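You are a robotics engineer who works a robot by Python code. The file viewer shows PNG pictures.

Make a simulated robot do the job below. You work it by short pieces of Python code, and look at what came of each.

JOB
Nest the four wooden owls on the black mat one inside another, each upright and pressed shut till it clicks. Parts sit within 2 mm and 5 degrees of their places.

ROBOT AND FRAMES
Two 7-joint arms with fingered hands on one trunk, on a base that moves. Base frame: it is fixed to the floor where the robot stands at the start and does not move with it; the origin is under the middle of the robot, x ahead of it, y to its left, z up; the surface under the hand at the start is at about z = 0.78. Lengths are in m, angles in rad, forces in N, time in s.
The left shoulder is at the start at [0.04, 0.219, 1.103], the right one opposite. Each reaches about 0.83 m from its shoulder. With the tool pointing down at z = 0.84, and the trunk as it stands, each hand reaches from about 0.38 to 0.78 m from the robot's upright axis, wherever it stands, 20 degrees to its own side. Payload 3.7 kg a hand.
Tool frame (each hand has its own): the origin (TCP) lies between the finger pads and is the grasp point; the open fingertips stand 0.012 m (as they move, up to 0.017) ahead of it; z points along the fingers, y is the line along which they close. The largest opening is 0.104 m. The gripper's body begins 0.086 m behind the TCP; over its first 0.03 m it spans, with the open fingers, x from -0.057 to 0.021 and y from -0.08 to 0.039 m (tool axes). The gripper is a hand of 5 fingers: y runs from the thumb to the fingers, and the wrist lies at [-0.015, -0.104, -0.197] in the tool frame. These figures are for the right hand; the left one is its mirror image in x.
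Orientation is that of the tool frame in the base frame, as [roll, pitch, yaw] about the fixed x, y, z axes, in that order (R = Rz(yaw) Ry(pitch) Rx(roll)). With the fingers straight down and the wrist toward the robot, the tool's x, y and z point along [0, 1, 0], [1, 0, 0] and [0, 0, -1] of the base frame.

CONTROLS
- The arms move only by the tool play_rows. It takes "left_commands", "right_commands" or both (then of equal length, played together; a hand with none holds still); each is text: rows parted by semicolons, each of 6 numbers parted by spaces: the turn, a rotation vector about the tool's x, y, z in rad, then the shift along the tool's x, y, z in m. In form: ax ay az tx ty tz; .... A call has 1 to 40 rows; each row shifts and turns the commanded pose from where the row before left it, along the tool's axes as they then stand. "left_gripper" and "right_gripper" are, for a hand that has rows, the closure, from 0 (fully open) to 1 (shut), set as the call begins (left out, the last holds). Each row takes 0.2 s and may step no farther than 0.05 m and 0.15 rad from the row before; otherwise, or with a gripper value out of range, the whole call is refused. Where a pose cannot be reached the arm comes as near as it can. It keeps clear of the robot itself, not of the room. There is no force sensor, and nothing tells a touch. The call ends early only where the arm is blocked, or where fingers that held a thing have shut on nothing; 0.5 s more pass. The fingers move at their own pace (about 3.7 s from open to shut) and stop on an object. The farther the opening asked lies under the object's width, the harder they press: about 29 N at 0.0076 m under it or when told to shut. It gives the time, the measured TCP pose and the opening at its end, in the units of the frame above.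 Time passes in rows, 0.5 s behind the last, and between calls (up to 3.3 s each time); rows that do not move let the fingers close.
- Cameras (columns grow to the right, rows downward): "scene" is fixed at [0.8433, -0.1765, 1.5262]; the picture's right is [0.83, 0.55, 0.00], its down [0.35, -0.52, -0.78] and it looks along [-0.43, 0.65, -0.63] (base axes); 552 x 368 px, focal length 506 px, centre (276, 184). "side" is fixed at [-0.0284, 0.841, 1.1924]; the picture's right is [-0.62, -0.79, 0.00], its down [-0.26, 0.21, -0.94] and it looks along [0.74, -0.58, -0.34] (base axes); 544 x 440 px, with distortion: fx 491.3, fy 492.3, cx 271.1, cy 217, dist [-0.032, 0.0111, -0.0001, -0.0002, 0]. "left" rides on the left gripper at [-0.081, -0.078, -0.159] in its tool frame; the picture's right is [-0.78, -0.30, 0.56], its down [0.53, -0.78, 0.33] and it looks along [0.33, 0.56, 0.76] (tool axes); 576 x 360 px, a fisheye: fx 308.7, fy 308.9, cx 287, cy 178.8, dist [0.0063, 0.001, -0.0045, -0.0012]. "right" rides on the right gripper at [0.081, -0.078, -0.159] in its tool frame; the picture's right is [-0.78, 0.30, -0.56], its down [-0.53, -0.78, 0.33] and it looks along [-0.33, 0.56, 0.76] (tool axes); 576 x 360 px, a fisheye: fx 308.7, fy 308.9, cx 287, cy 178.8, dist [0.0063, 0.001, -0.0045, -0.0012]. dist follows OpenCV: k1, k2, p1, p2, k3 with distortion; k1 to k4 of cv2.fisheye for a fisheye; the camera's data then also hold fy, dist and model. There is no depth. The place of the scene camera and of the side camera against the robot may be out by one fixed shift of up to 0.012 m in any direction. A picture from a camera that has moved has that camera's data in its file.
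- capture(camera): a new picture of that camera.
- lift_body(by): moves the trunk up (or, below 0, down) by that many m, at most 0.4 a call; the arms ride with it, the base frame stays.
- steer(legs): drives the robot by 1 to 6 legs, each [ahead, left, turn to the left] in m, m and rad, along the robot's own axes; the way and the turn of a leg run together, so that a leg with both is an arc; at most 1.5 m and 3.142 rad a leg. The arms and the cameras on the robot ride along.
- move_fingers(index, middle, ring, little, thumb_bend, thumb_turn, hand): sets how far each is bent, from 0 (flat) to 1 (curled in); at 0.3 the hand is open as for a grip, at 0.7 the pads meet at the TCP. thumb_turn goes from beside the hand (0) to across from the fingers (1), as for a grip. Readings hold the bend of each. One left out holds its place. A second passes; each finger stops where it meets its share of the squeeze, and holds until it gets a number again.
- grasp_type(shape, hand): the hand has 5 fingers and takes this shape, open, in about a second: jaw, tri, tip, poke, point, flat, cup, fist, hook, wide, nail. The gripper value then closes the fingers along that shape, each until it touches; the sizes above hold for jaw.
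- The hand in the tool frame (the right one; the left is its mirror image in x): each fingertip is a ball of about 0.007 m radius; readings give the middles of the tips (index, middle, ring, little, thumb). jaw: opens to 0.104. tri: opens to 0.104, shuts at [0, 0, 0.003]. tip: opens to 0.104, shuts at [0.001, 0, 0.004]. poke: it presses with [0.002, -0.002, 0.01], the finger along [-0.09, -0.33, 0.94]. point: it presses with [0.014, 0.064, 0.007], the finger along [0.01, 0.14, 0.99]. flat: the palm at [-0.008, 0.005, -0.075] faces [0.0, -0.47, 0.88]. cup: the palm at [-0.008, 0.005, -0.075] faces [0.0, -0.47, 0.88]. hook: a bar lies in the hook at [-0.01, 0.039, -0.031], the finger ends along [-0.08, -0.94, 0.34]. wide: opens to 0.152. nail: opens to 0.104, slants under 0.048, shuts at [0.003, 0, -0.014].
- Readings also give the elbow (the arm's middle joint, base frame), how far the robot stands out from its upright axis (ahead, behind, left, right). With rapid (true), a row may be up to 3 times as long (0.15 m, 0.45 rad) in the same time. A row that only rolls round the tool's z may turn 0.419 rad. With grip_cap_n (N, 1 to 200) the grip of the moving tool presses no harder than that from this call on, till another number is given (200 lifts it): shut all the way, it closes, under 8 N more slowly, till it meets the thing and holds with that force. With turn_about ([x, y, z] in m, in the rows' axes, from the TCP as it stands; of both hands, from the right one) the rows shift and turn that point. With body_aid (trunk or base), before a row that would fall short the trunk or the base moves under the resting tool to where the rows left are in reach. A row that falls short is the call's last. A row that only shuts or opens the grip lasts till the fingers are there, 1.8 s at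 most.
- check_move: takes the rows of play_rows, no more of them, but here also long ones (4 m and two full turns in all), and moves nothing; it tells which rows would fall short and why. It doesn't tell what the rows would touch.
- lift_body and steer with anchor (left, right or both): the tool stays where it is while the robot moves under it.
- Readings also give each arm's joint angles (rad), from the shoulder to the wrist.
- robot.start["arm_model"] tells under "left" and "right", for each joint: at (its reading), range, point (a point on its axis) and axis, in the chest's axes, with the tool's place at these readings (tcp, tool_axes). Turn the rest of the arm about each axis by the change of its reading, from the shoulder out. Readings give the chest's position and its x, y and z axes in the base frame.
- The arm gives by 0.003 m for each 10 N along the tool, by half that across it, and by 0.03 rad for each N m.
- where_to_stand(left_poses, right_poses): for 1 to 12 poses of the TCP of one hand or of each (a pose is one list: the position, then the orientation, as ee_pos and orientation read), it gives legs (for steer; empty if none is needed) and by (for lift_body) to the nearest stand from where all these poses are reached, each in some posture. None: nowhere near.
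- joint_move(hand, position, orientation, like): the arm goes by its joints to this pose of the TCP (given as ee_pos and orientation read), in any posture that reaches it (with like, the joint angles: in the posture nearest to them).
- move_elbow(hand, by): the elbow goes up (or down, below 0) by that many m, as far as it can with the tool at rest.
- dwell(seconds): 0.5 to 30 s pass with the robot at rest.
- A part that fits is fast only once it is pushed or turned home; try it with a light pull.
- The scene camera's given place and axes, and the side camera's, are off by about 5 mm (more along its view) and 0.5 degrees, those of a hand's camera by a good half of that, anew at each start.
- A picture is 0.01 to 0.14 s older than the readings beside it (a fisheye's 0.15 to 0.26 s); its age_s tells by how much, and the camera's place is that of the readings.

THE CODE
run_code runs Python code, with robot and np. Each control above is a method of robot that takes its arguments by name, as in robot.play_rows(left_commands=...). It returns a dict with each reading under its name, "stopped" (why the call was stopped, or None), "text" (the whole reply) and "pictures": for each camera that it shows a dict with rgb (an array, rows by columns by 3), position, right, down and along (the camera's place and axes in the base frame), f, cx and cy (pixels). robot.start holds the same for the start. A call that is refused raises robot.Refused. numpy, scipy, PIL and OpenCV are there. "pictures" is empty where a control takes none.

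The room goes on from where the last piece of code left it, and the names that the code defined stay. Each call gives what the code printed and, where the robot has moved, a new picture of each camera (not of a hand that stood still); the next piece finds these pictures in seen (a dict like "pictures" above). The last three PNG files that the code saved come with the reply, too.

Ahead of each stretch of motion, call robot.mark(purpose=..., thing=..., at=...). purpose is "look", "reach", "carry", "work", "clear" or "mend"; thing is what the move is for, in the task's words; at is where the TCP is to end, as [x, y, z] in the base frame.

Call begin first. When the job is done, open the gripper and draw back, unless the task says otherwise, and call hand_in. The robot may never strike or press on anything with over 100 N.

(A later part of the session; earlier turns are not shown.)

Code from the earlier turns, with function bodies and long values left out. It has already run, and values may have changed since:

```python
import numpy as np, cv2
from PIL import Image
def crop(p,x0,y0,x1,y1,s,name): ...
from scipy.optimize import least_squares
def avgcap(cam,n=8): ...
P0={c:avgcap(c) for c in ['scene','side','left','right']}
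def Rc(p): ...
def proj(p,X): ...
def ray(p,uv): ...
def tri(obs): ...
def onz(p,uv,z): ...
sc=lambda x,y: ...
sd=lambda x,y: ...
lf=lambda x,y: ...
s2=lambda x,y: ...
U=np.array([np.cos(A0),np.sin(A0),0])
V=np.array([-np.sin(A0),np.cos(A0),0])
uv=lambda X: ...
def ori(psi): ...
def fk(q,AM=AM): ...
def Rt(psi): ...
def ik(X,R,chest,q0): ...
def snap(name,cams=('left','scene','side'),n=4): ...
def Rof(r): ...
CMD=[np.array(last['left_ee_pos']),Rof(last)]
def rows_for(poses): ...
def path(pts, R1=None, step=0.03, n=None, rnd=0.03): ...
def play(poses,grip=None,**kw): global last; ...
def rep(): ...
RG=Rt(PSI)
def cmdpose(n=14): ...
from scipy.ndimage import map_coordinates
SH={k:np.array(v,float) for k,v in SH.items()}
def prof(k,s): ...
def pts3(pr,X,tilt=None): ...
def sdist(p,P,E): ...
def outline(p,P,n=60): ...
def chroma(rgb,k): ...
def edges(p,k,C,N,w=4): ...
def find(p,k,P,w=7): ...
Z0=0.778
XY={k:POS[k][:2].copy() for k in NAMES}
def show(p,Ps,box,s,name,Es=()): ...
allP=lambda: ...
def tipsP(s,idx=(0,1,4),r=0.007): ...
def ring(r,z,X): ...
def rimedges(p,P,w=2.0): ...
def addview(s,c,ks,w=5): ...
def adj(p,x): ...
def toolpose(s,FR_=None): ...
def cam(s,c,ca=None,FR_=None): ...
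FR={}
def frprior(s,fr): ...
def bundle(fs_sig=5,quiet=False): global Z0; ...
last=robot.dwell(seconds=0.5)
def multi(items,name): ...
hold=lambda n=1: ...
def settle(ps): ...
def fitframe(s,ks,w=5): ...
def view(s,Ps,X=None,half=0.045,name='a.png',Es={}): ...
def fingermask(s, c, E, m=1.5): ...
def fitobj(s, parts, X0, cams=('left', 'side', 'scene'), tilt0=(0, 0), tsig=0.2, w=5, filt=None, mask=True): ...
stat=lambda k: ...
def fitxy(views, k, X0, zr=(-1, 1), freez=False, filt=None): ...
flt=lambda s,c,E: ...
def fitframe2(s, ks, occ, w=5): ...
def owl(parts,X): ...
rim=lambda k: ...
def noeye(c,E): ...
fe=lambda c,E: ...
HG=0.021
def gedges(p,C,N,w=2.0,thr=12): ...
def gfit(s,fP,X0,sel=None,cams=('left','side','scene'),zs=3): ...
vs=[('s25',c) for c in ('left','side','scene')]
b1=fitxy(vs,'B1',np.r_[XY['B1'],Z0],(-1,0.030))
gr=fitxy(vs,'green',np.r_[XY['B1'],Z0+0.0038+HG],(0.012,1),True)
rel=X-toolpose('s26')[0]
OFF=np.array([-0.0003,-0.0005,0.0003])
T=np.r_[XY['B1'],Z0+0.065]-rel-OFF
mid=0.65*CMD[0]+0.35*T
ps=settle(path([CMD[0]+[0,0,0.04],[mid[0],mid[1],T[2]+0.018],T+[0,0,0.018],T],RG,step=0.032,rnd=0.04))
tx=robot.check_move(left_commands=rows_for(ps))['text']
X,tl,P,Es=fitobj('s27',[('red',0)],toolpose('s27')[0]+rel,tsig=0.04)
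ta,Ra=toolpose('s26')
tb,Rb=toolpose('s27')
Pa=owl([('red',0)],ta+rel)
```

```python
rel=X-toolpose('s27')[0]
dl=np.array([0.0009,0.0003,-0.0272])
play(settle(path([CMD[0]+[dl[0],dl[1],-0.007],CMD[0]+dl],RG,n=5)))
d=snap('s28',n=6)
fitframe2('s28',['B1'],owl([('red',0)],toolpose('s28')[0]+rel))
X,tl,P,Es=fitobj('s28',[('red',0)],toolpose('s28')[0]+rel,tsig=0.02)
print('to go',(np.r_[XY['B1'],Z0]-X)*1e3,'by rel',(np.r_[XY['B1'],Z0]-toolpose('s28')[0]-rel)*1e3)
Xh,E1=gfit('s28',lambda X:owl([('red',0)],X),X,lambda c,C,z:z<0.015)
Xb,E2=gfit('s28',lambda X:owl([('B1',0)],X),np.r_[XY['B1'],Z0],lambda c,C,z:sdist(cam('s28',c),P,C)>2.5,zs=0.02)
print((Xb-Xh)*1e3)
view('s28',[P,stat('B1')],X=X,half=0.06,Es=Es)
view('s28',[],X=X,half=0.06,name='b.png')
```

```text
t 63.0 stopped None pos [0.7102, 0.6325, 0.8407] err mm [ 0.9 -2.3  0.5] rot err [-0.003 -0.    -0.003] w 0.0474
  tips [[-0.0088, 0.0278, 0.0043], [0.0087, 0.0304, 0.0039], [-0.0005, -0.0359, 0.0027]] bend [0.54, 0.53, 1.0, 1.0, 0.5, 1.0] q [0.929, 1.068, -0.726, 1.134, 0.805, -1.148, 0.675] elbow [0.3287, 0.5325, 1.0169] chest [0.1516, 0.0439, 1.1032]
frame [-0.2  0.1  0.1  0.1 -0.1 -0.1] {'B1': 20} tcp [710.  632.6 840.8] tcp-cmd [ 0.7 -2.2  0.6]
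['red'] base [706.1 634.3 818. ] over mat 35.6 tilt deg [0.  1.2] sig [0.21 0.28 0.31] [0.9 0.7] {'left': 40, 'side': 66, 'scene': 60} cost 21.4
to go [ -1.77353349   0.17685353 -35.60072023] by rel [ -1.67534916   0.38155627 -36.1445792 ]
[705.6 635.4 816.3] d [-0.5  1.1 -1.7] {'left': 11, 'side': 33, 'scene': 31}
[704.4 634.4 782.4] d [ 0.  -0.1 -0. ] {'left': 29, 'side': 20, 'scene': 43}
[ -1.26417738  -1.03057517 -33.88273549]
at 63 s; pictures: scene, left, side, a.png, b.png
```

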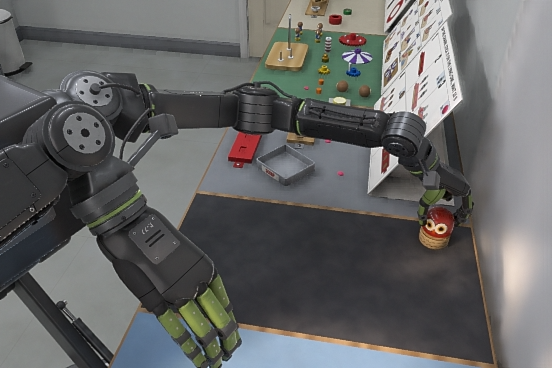

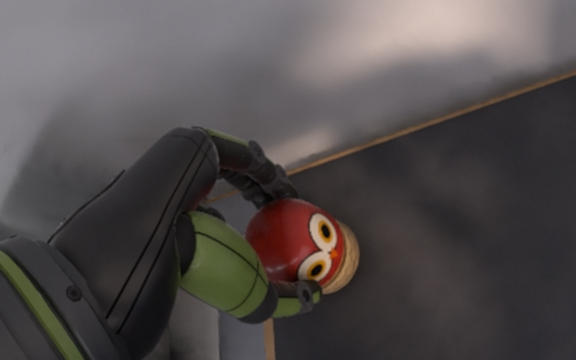

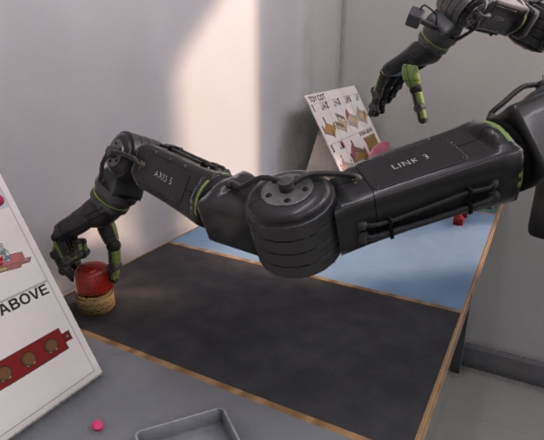

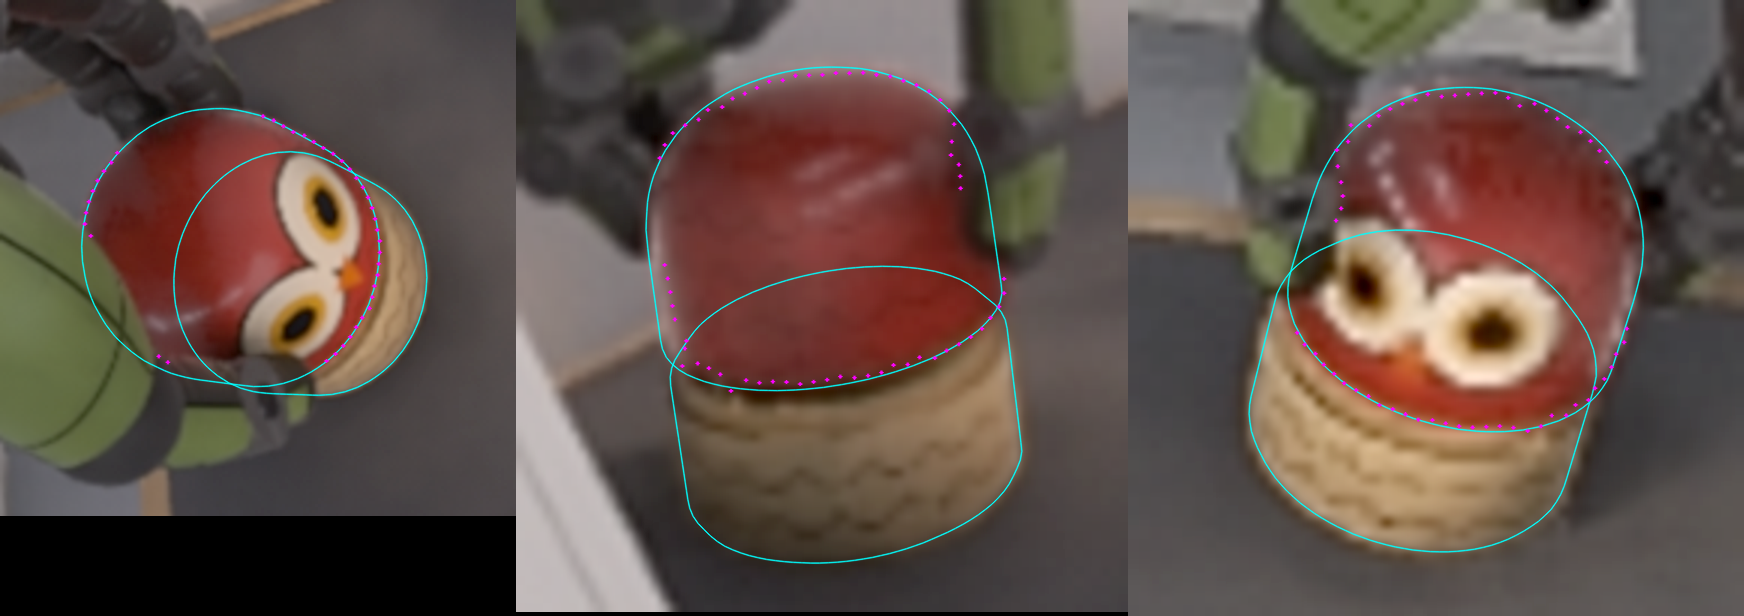

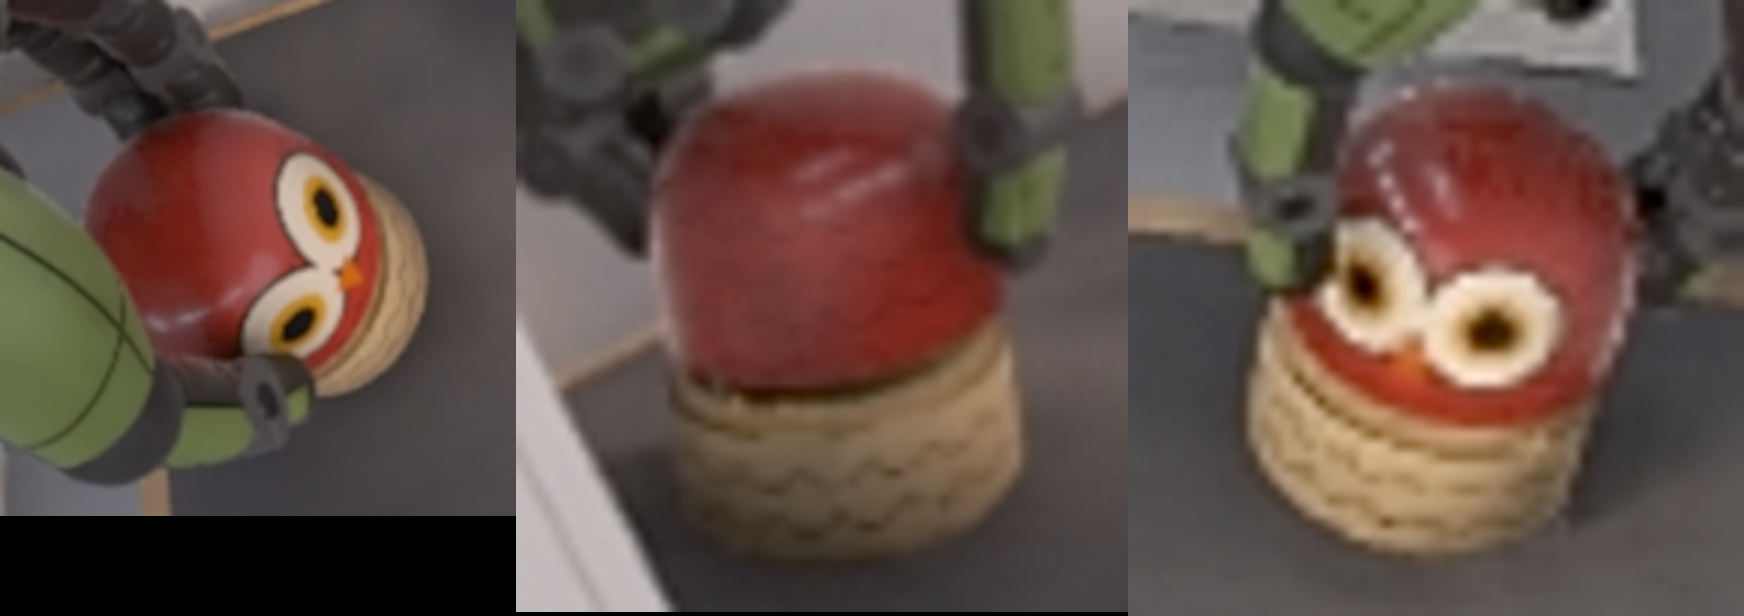

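```python
c0=CMD[0]+[-0.0014,0.0002,0]
robot.mark(purpose="work",thing="red owl's top",at=[float(c0[0]),float(c0[1]),float(c0[2]-0.0095)])
play(settle([(c0+[0,0,-z*1e-3],RG) for z in (1.5,4,6.5,8.5,10.5,12.5,14)]))
d=snap('s29')
fitframe2('s29',['B1'],owl([('red',0)],toolpose('s29')[0]+rel))
X,tl,P,Es=fitobj('s29',[('red',0)],toolpose('s29')[0]+rel,tsig=0.03)
print('to go',(np.r_[XY['B1'],Z0]-X)*1e3,'by rel',(np.r_[XY['B1'],Z0]-toolpose('s29')[0]-rel)*1e3)
view('s29',[P,stat('B1')],X=X,half=0.06,Es=Es)
view('s29',[],X=X,half=0.06,name='b.png')
```

```text
t 64.6 stopped None pos [0.71, 0.6331, 0.8297] err mm [ 2.1 -1.9  3.5] rot err [-0.002 -0.002 -0.003] w 0.0474
  tips [[-0.0088, 0.0278, 0.0043], [0.0092, 0.0292, 0.0052], [-0.0005, -0.0359, 0.0027]] bend [0.54, 0.53, 1.0, 1.0, 0.5, 1.0] q [0.906, 1.065, -0.724, 1.121, 0.803, -1.119, 0.677] elbow [0.3285, 0.5303, 1.0146] chest [0.1519, 0.0424, 1.1029]
frame [-1.   1.4  0.   0.3  0.2  0. ] {'B1': 19} tcp [709.  634.5 829.7] tcp-cmd [ 1.2 -0.6  3.6]
['red'] base [704.5 635.7 808.2] over mat 25.7 tilt deg [0.4 2.2] sig [0.27 0.34 0.3 ] [1.3 0.9] {'left': 41, 'side': 54, 'scene': 60} cost 19.9
to go [ -0.15380479  -1.22569622 -25.72122249] by rel [ -0.73014443  -1.47797694 -25.10533398]
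at 65 s; pictures: scene, left, side, a.png, b.png
```

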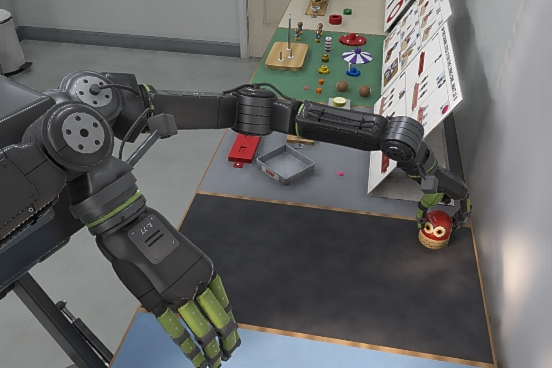

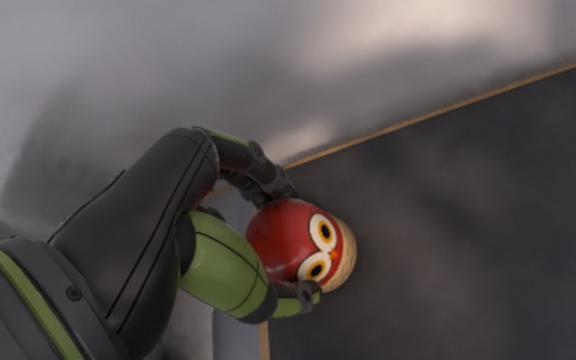

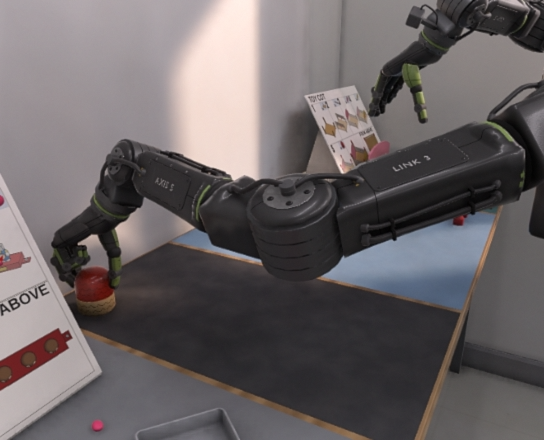

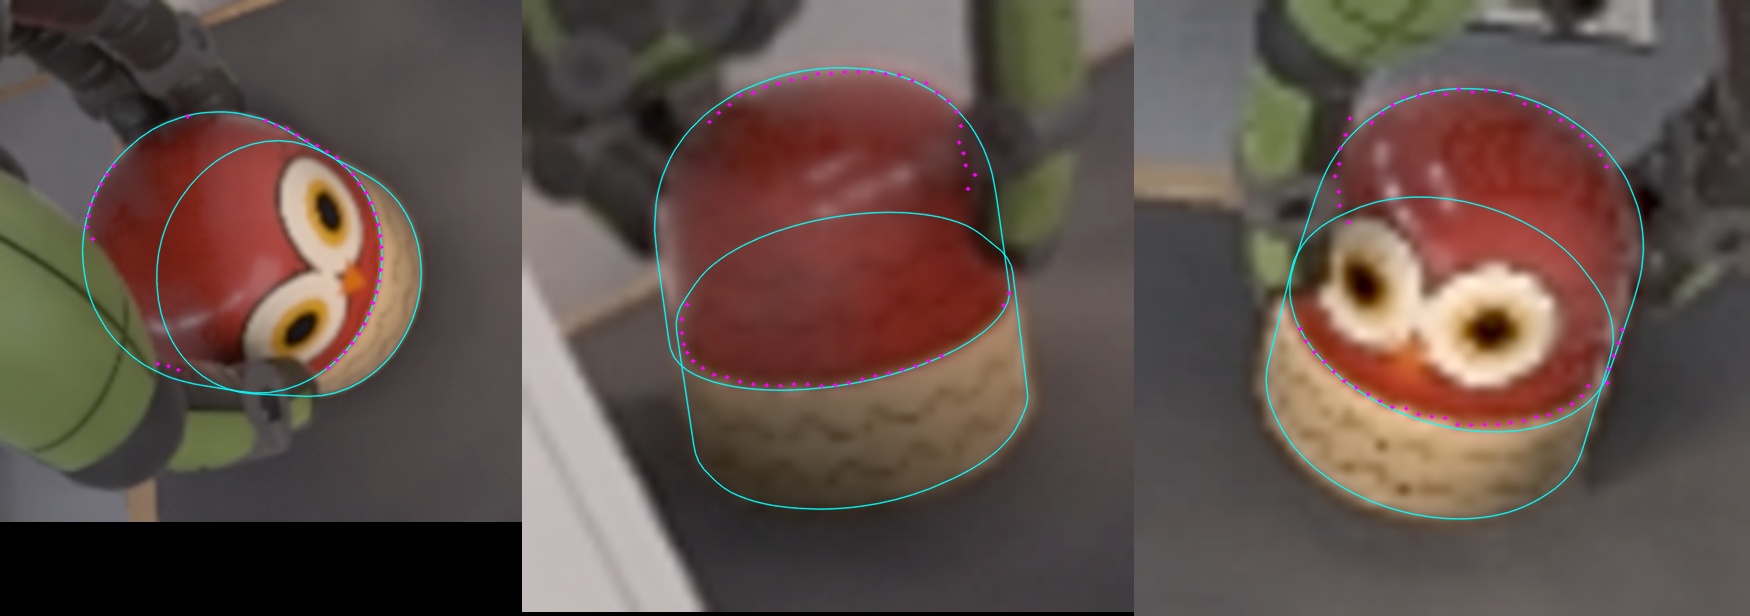

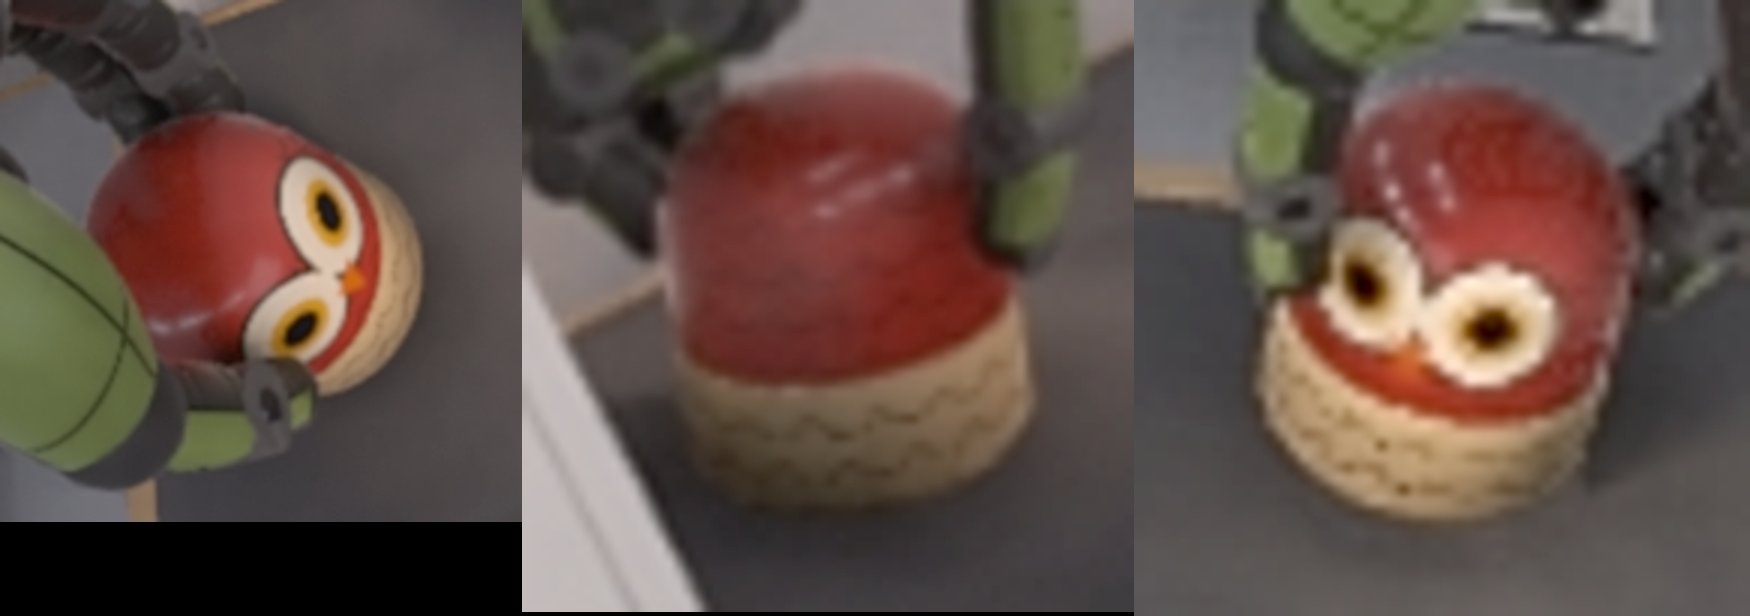

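```python
zseat=last['left_ee_pos'][2]
play([(CMD[0]+[0,0,-z*1e-3],RG) for z in (1.5,3)])
d=snap('s30'); fitframe2('s30',['B1'],owl([('red',0)],toolpose('s30')[0]+rel))
X,tl,P,Es=fitobj('s30',[('red',0)],X,tsig=0.03)
play(settle([(CMD[0]+[0,0,z*1e-3],RG) for z in (4.5,9,13)]))
d=snap('s31'); FR['s31']=np.array([-0.7,0.6,0.1,0.3,0.2,0.0])
X,tl,P,Es=fitobj('s31',[('red',0)],toolpose('s31')[0]+rel,tsig=0.03)
HR=0.0257
b2=fitxy([('s31','left'),('s31','side'),('s31','scene')],'B1',X-[0,0,HR],(-1,0.03),True,filt=flt); print('bottom over mat',(b2[2]-Z0)*1e3)
view('s31',[P,stat('B1')],X=X,half=0.06)
view('s31',[],X=X,half=0.06,name='b.png')
```

```text
t 65.3 stopped None pos [0.7104, 0.6329, 0.8294] err mm [ 2.5 -2.1  6.2] rot err [-0.002 -0.007 -0.001] w 0.0469
  tips [[-0.0088, 0.0278, 0.0043], [0.0092, 0.0292, 0.0052], [-0.0005, -0.0359, 0.0027]] bend [0.54, 0.53, 1.0, 1.0, 0.5, 1.0] q [0.904, 1.063, -0.723, 1.119, 0.799, -1.115, 0.679] elbow [0.3285, 0.5303, 1.0146] chest [0.1514, 0.0421, 1.1029]
frame [-1.2  1.3  0.5  0.5 -0.  -0.1] {'B1': 19} tcp [709.2 634.2 829.9] tcp-cmd [ 1.3 -0.9  6.7]
['red'] base [704.5 635.7 808.2] over mat 25.7 tilt deg [0.4 2.1] sig [0.28 0.32 0.3 ] [1.2 1. ] {'left': 41, 'side': 55, 'scene': 60} cost 18.9
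t 66.2 stopped None pos [0.7104, 0.6338, 0.8354] err mm [ 2.5 -1.2 -0.8] rot err [-0.001 -0.002 -0.002] w 0.0467
  tips [[-0.0083, 0.0274, 0.0036], [0.0092, 0.0292, 0.0052], [-0.0009, -0.036, 0.0035]] bend [0.54, 0.53, 1.0, 1.0, 0.51, 1.0] q [0.915, 1.066, -0.721, 1.131, 0.801, -1.138, 0.677] elbow [0.3291, 0.5344, 1.0139] chest [0.153, 0.0438, 1.1045]
['red'] base [705.1 635.7 813.2] over mat 30.7 tilt deg [1.4 2. ] sig [0.28 0.31 0.31] [1.1 0.9] {'left': 41, 'side': 60, 'scene': 59} cost 22.8
B1 [('s31', 'left'), ('s31', 'side'), ('s31', 'scene')] [704.6 634.5 786.8] d [-0.5 -1.2 -0.7] [28, 41, 37]
bottom over mat 4.32303492357855
at 66 s; pictures: scene, left, side, a.png, b.png
```

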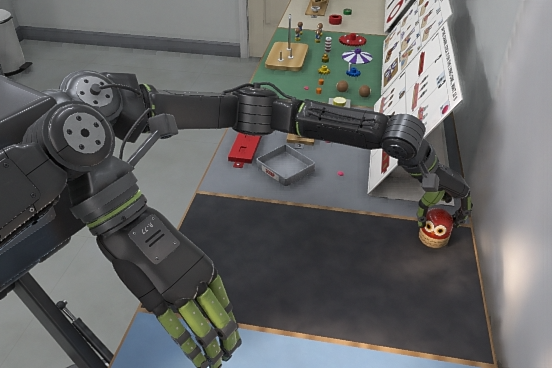

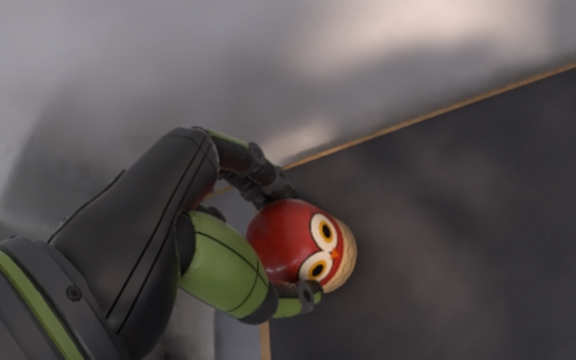

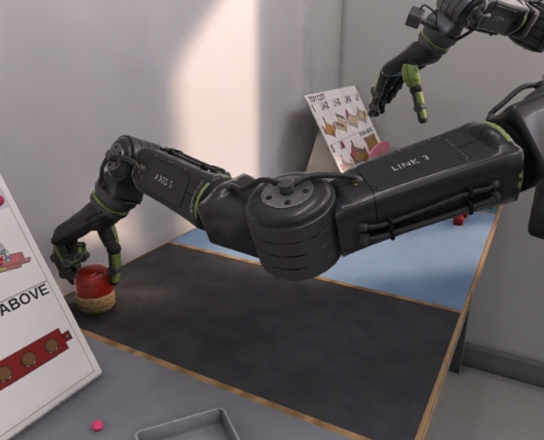

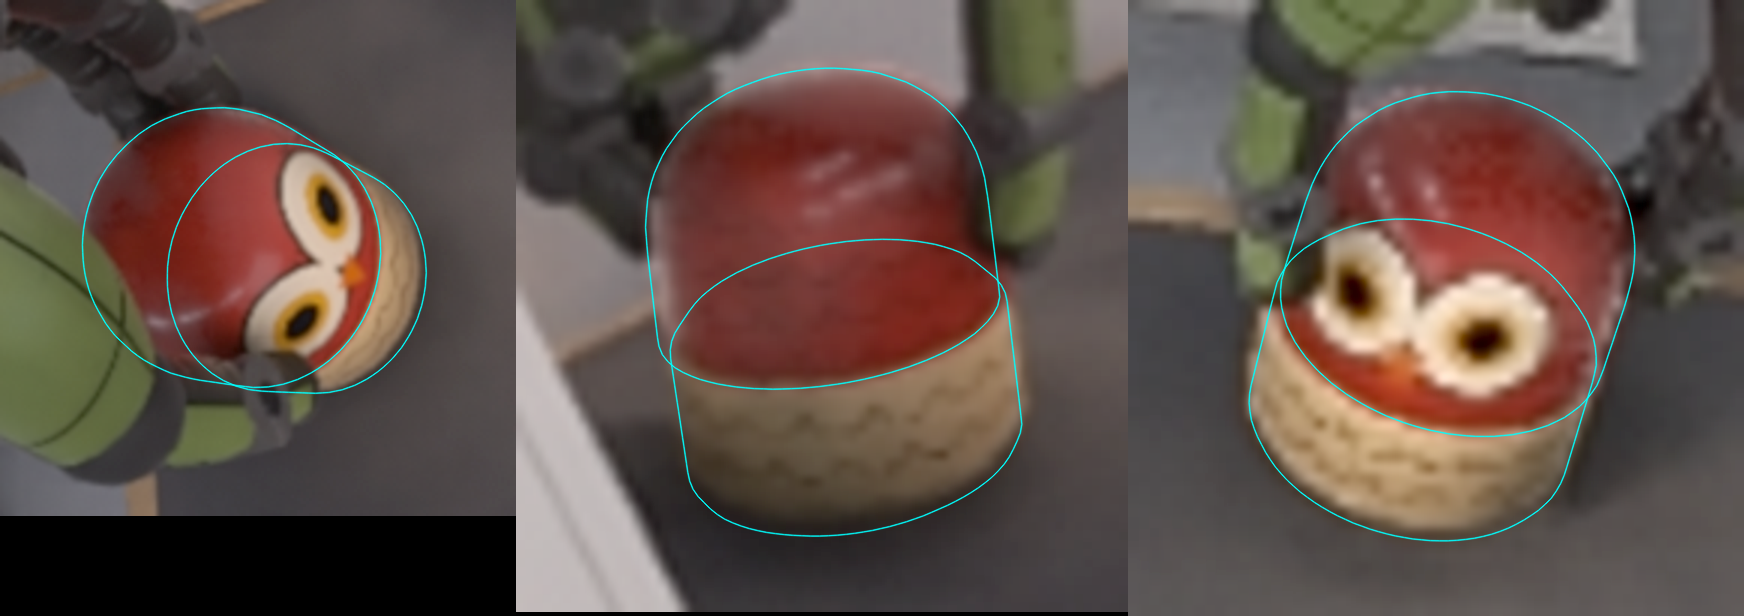

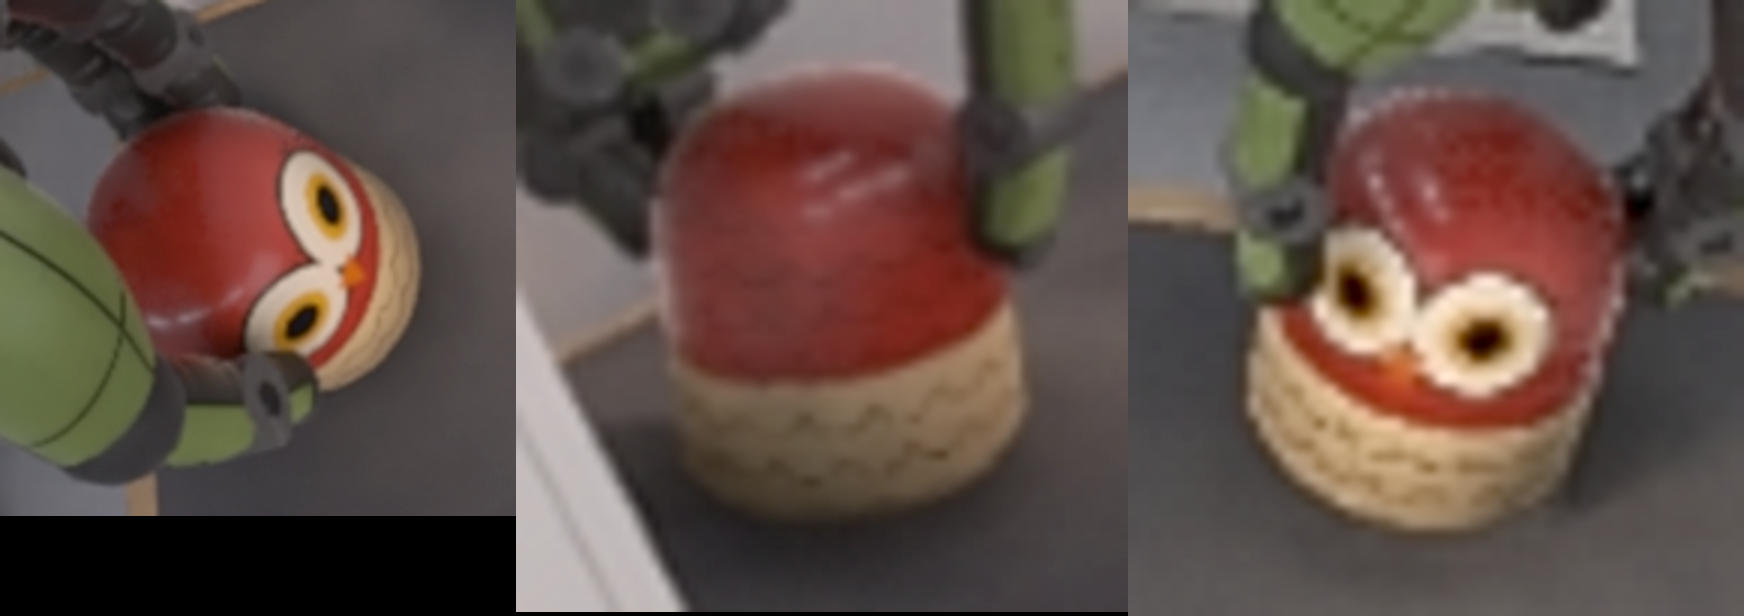

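```python
robot.mark(purpose="carry",thing="nested owls",at=[float(CMD[0][0]),float(CMD[0][1]),float(CMD[0][2]-0.0068)])
play([(CMD[0]+[0,0,-z*1e-3],RG) for z in (3,5.3,6.8)])
E_=CMD[0]-0.20*U-0.03*V+[0,0,0.13]
robot.mark(purpose="clear",thing="nested owls",at=[float(v) for v in E_])
play(hold(),grip=0.36)
ps=settle(path([CMD[0]+[0,0,0.085],E_],RG,step=0.035,rnd=0.03))
tx=robot.check_move(left_commands=rows_for(ps))['text']; assert tx.startswith('every row'),tx
play(ps,grip=0.0)
d=snap('s32',n=8); fitframe2('s32',['B1'],owl([('red',HR)],np.r_[XY['B1'],Z0]))
X,tl,P,Es=fitobj('s32',[('red',0)],np.r_[XY['B1'],Z0+HR],tsig=0.1)
b2=fitxy([('s32',c) for c in ('left','side','scene')],'B1',np.r_[XY['B1'],Z0],(-1,0.03),True,filt=flt)
view('s32',[],X=X+[0,0,0.008],half=0.06,name='a.png')
Image.fromarray(np.hstack([P0['scene']['rgb'][:,190:],d['scene']['rgb'][:,190:]])).resize((1448,736),Image.BICUBIC).save('b.png')
```

```text
t 67.0 stopped None pos [0.7093, 0.6335, 0.8302] err mm [ 1.4 -1.5  0.8] rot err [-0.001 -0.003 -0.002] w 0.0466
  tips [[-0.0083, 0.0274, 0.0036], [0.0078, 0.0291, 0.0041], [-0.0004, -0.0355, 0.0024]] bend [0.54, 0.53, 1.0, 1.0, 0.51, 1.0] q [0.906, 1.065, -0.721, 1.127, 0.799, -1.127, 0.681] elbow [0.3271, 0.5323, 1.0116] chest [0.1526, 0.0436, 1.1045]
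t 68.3 stopped None pos [0.7087, 0.633, 0.8289] err mm [ 0.8 -2.  -0.5] rot err [-0.001 -0.002 -0.002] w 0.068
  tips [[-0.0088, 0.0415, 0.0038], [0.0091, 0.0403, 0.0039], [0.0007, -0.0421, 0.0027]] bend [0.44, 0.44, 0.96, 0.97, 0.44, 0.99] q [0.904, 1.063, -0.721, 1.127, 0.799, -1.127, 0.681] elbow [0.3271, 0.5323, 1.0116] chest [0.153, 0.0437, 1.1045]
t 71.1 stopped None pos [0.537, 0.5276, 0.9599] err mm [ 1.5 -1.7  0.5] rot err [-0.001 -0.002 -0.002] w 0.0981
  tips [[-0.0078, 0.057, 0.003], [0.0094, 0.06, 0.0044], [-0.0007, -0.0599, 0.0017]] bend [0.31, 0.3, 0.95, 0.96, 0.33, 0.97] q [0.806, 1.726, -0.684, 2.108, 1.136, -1.354, 1.18] elbow [0.1728, 0.5754, 1.1372] chest [0.1517, 0.0425, 1.1037]
frame [ 0.2  1.   0.7  1.3 -0.8  0.6] {'B1': 22} tcp [537.2 528.6 960.6] tcp-cmd [ 1.7 -0.7  1.2]
['red'] base [703.3 633.  808.9] over mat 26.5 tilt deg [-3.   3.2] sig [0.32 0.43 0.29] [1.3 1. ] {'left': 80, 'side': 80, 'scene': 80} cost 25.7
B1 [('s32', 'left'), ('s32', 'side'), ('s32', 'scene')] [703.9 633.2 782.7] d [-0.5 -1.2  0.3] [34, 31, 34]
at 72 s; pictures: scene, left, side, a.png, b.png
```

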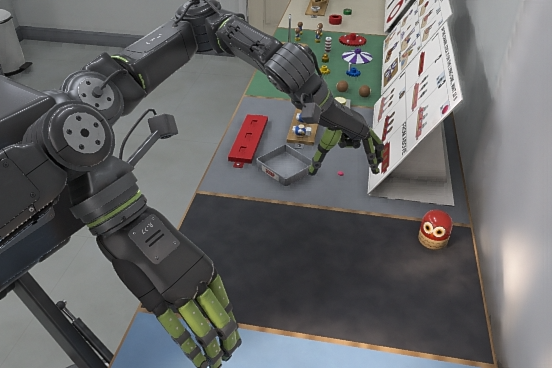

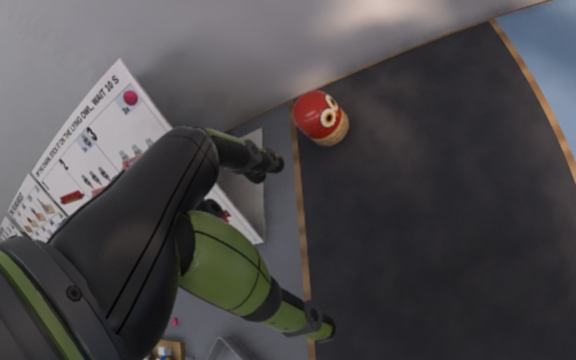

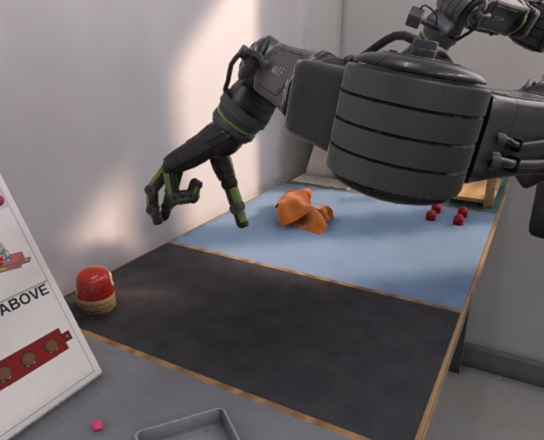

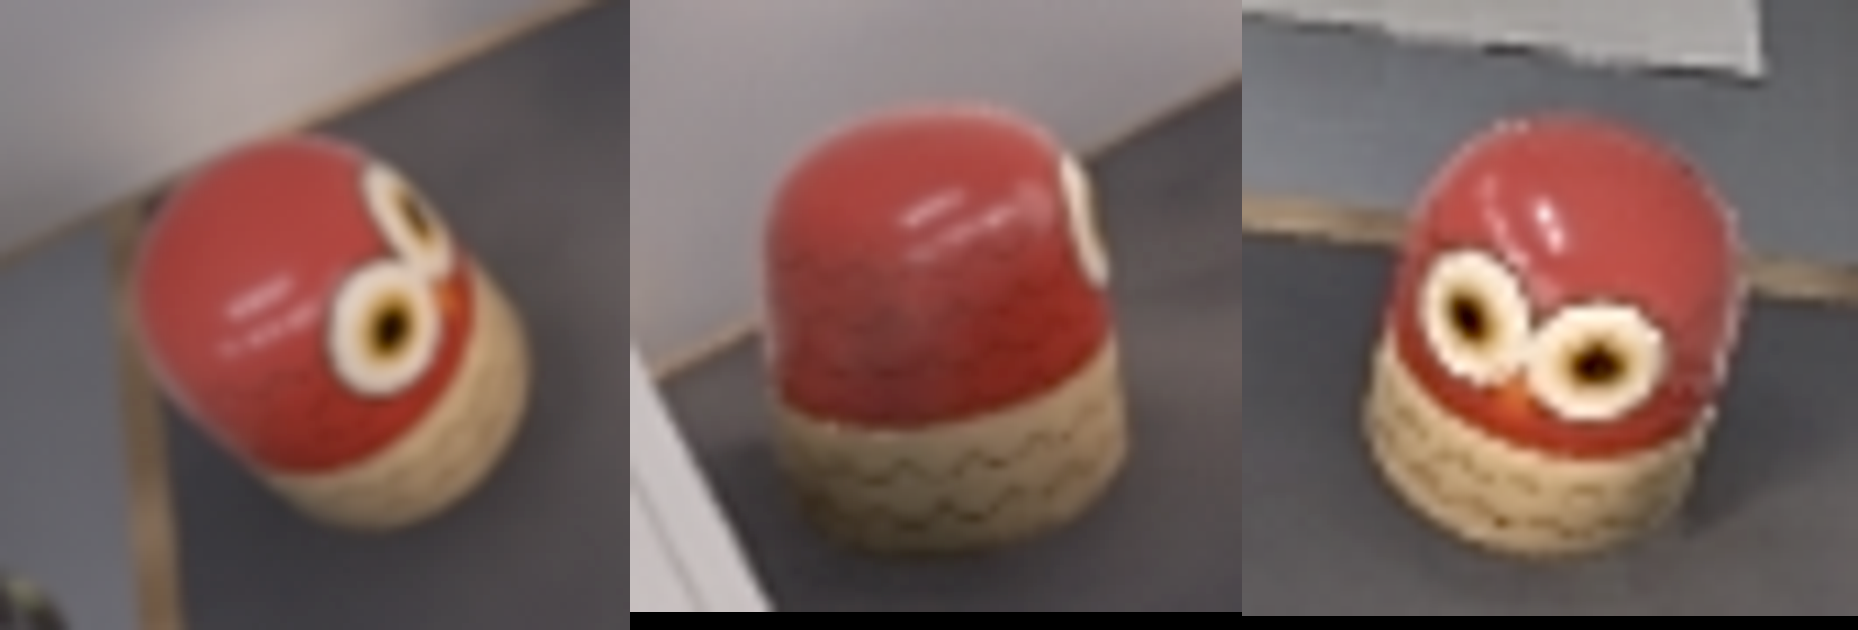

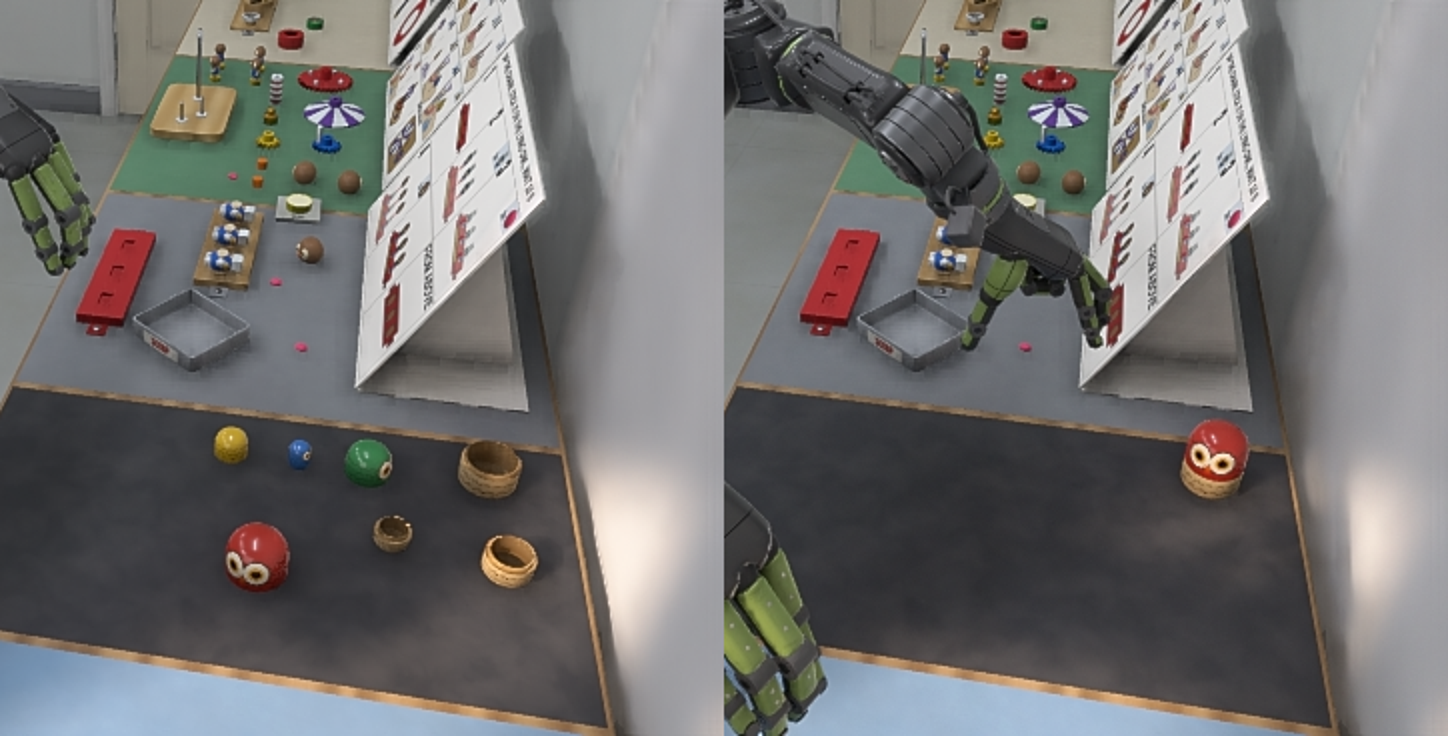

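```python
s='s32'; Xc=np.r_[b2[:2],Z0+0.026]; Es={}
for c in ('left','side','scene'):
    p=cam(s,c); a0=np.arctan2(*(p['position']-Xc)[1::-1]); im=p['rgb'].astype(float)[...,1]; E=[]
    for a in a0+np.linspace(-1.2,1.2,35):
        dz=np.linspace(-0.006,0.006,61); q=proj(p,Xc+0.029*np.array([np.cos(a),np.sin(a),0])+np.outer(dz,[0,0,1]))
        v=map_coordinates(im,[q[:,1],q[:,0]],order=3); g=v[:-10]-v[10:]; E.append(q[np.argmax(g)+5])
    Es[c]=np.array(E)
rp=lambda x:pts3(np.array([[0.029,0]]),np.r_[Xc[:2]+x[3:]*1e-3,Z0+x[0]*1e-3],np.deg2rad(x[1:3]))
r=least_squares(lambda x:np.r_[np.concatenate([sdist(cam(s,c),rp(x),E) for c,E in Es.items()]),x[3:]*0.7],[26,0.1,0.1,0.1,0.1],loss='soft_l1',f_scale=.3)
print('seam height mm, tilt deg, offset mm',r.x.round(2),'rms px',r.fun.std().round(2))
view(s,[owl([('B1',0),('red',0.026)],np.r_[b2[:2],Z0]),rp(r.x)],X=Xc+[0,0,0.008],half=0.06,Es={c:[E] for c,E in Es.items()})
```

```text
seam height mm, tilt deg, offset mm [27.24 -0.34  0.33  0.15  0.52] rms px 0.2
at 72 s; pictures: a.png
```

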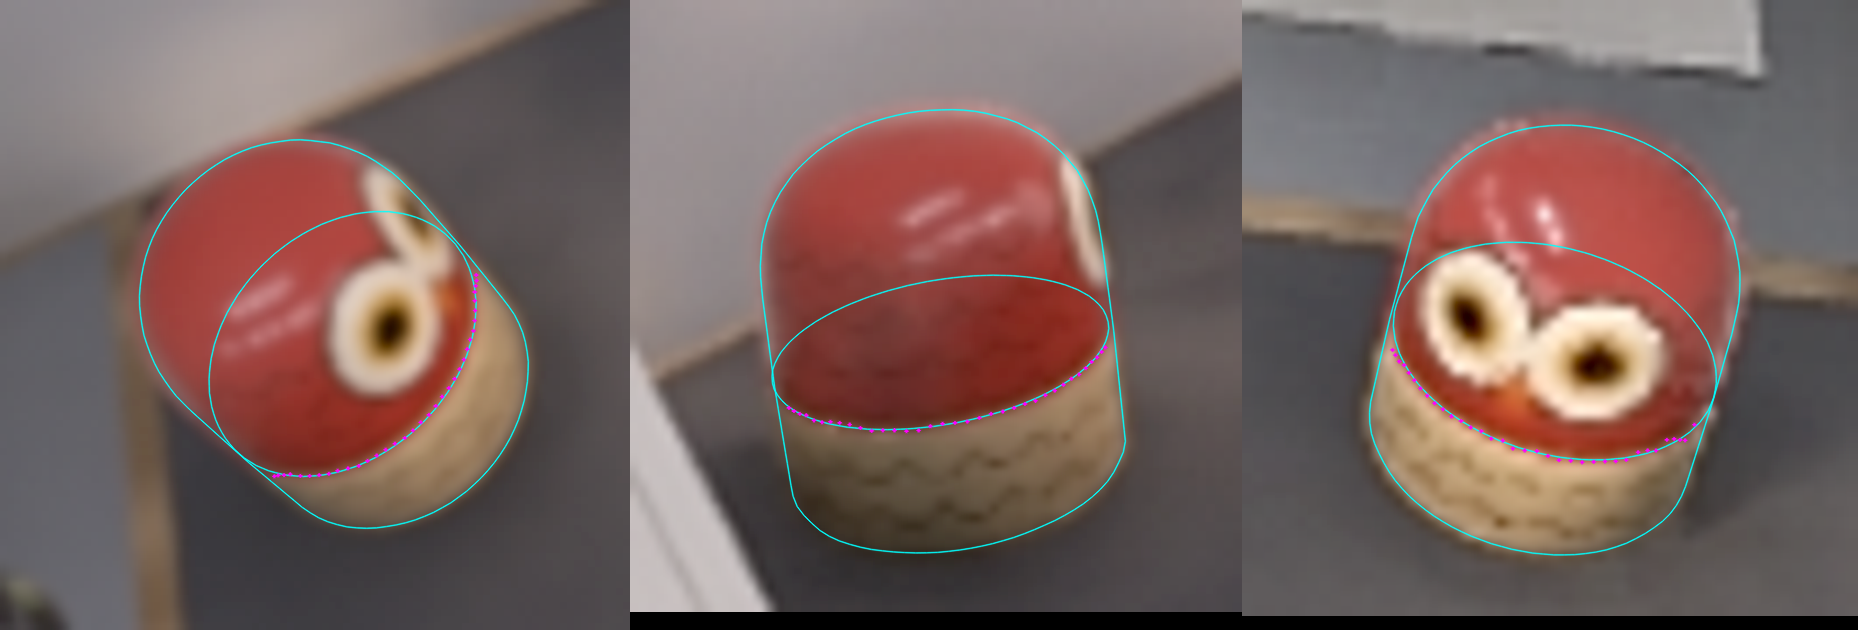

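Request:
hand_in()

```text
Handed in.
```

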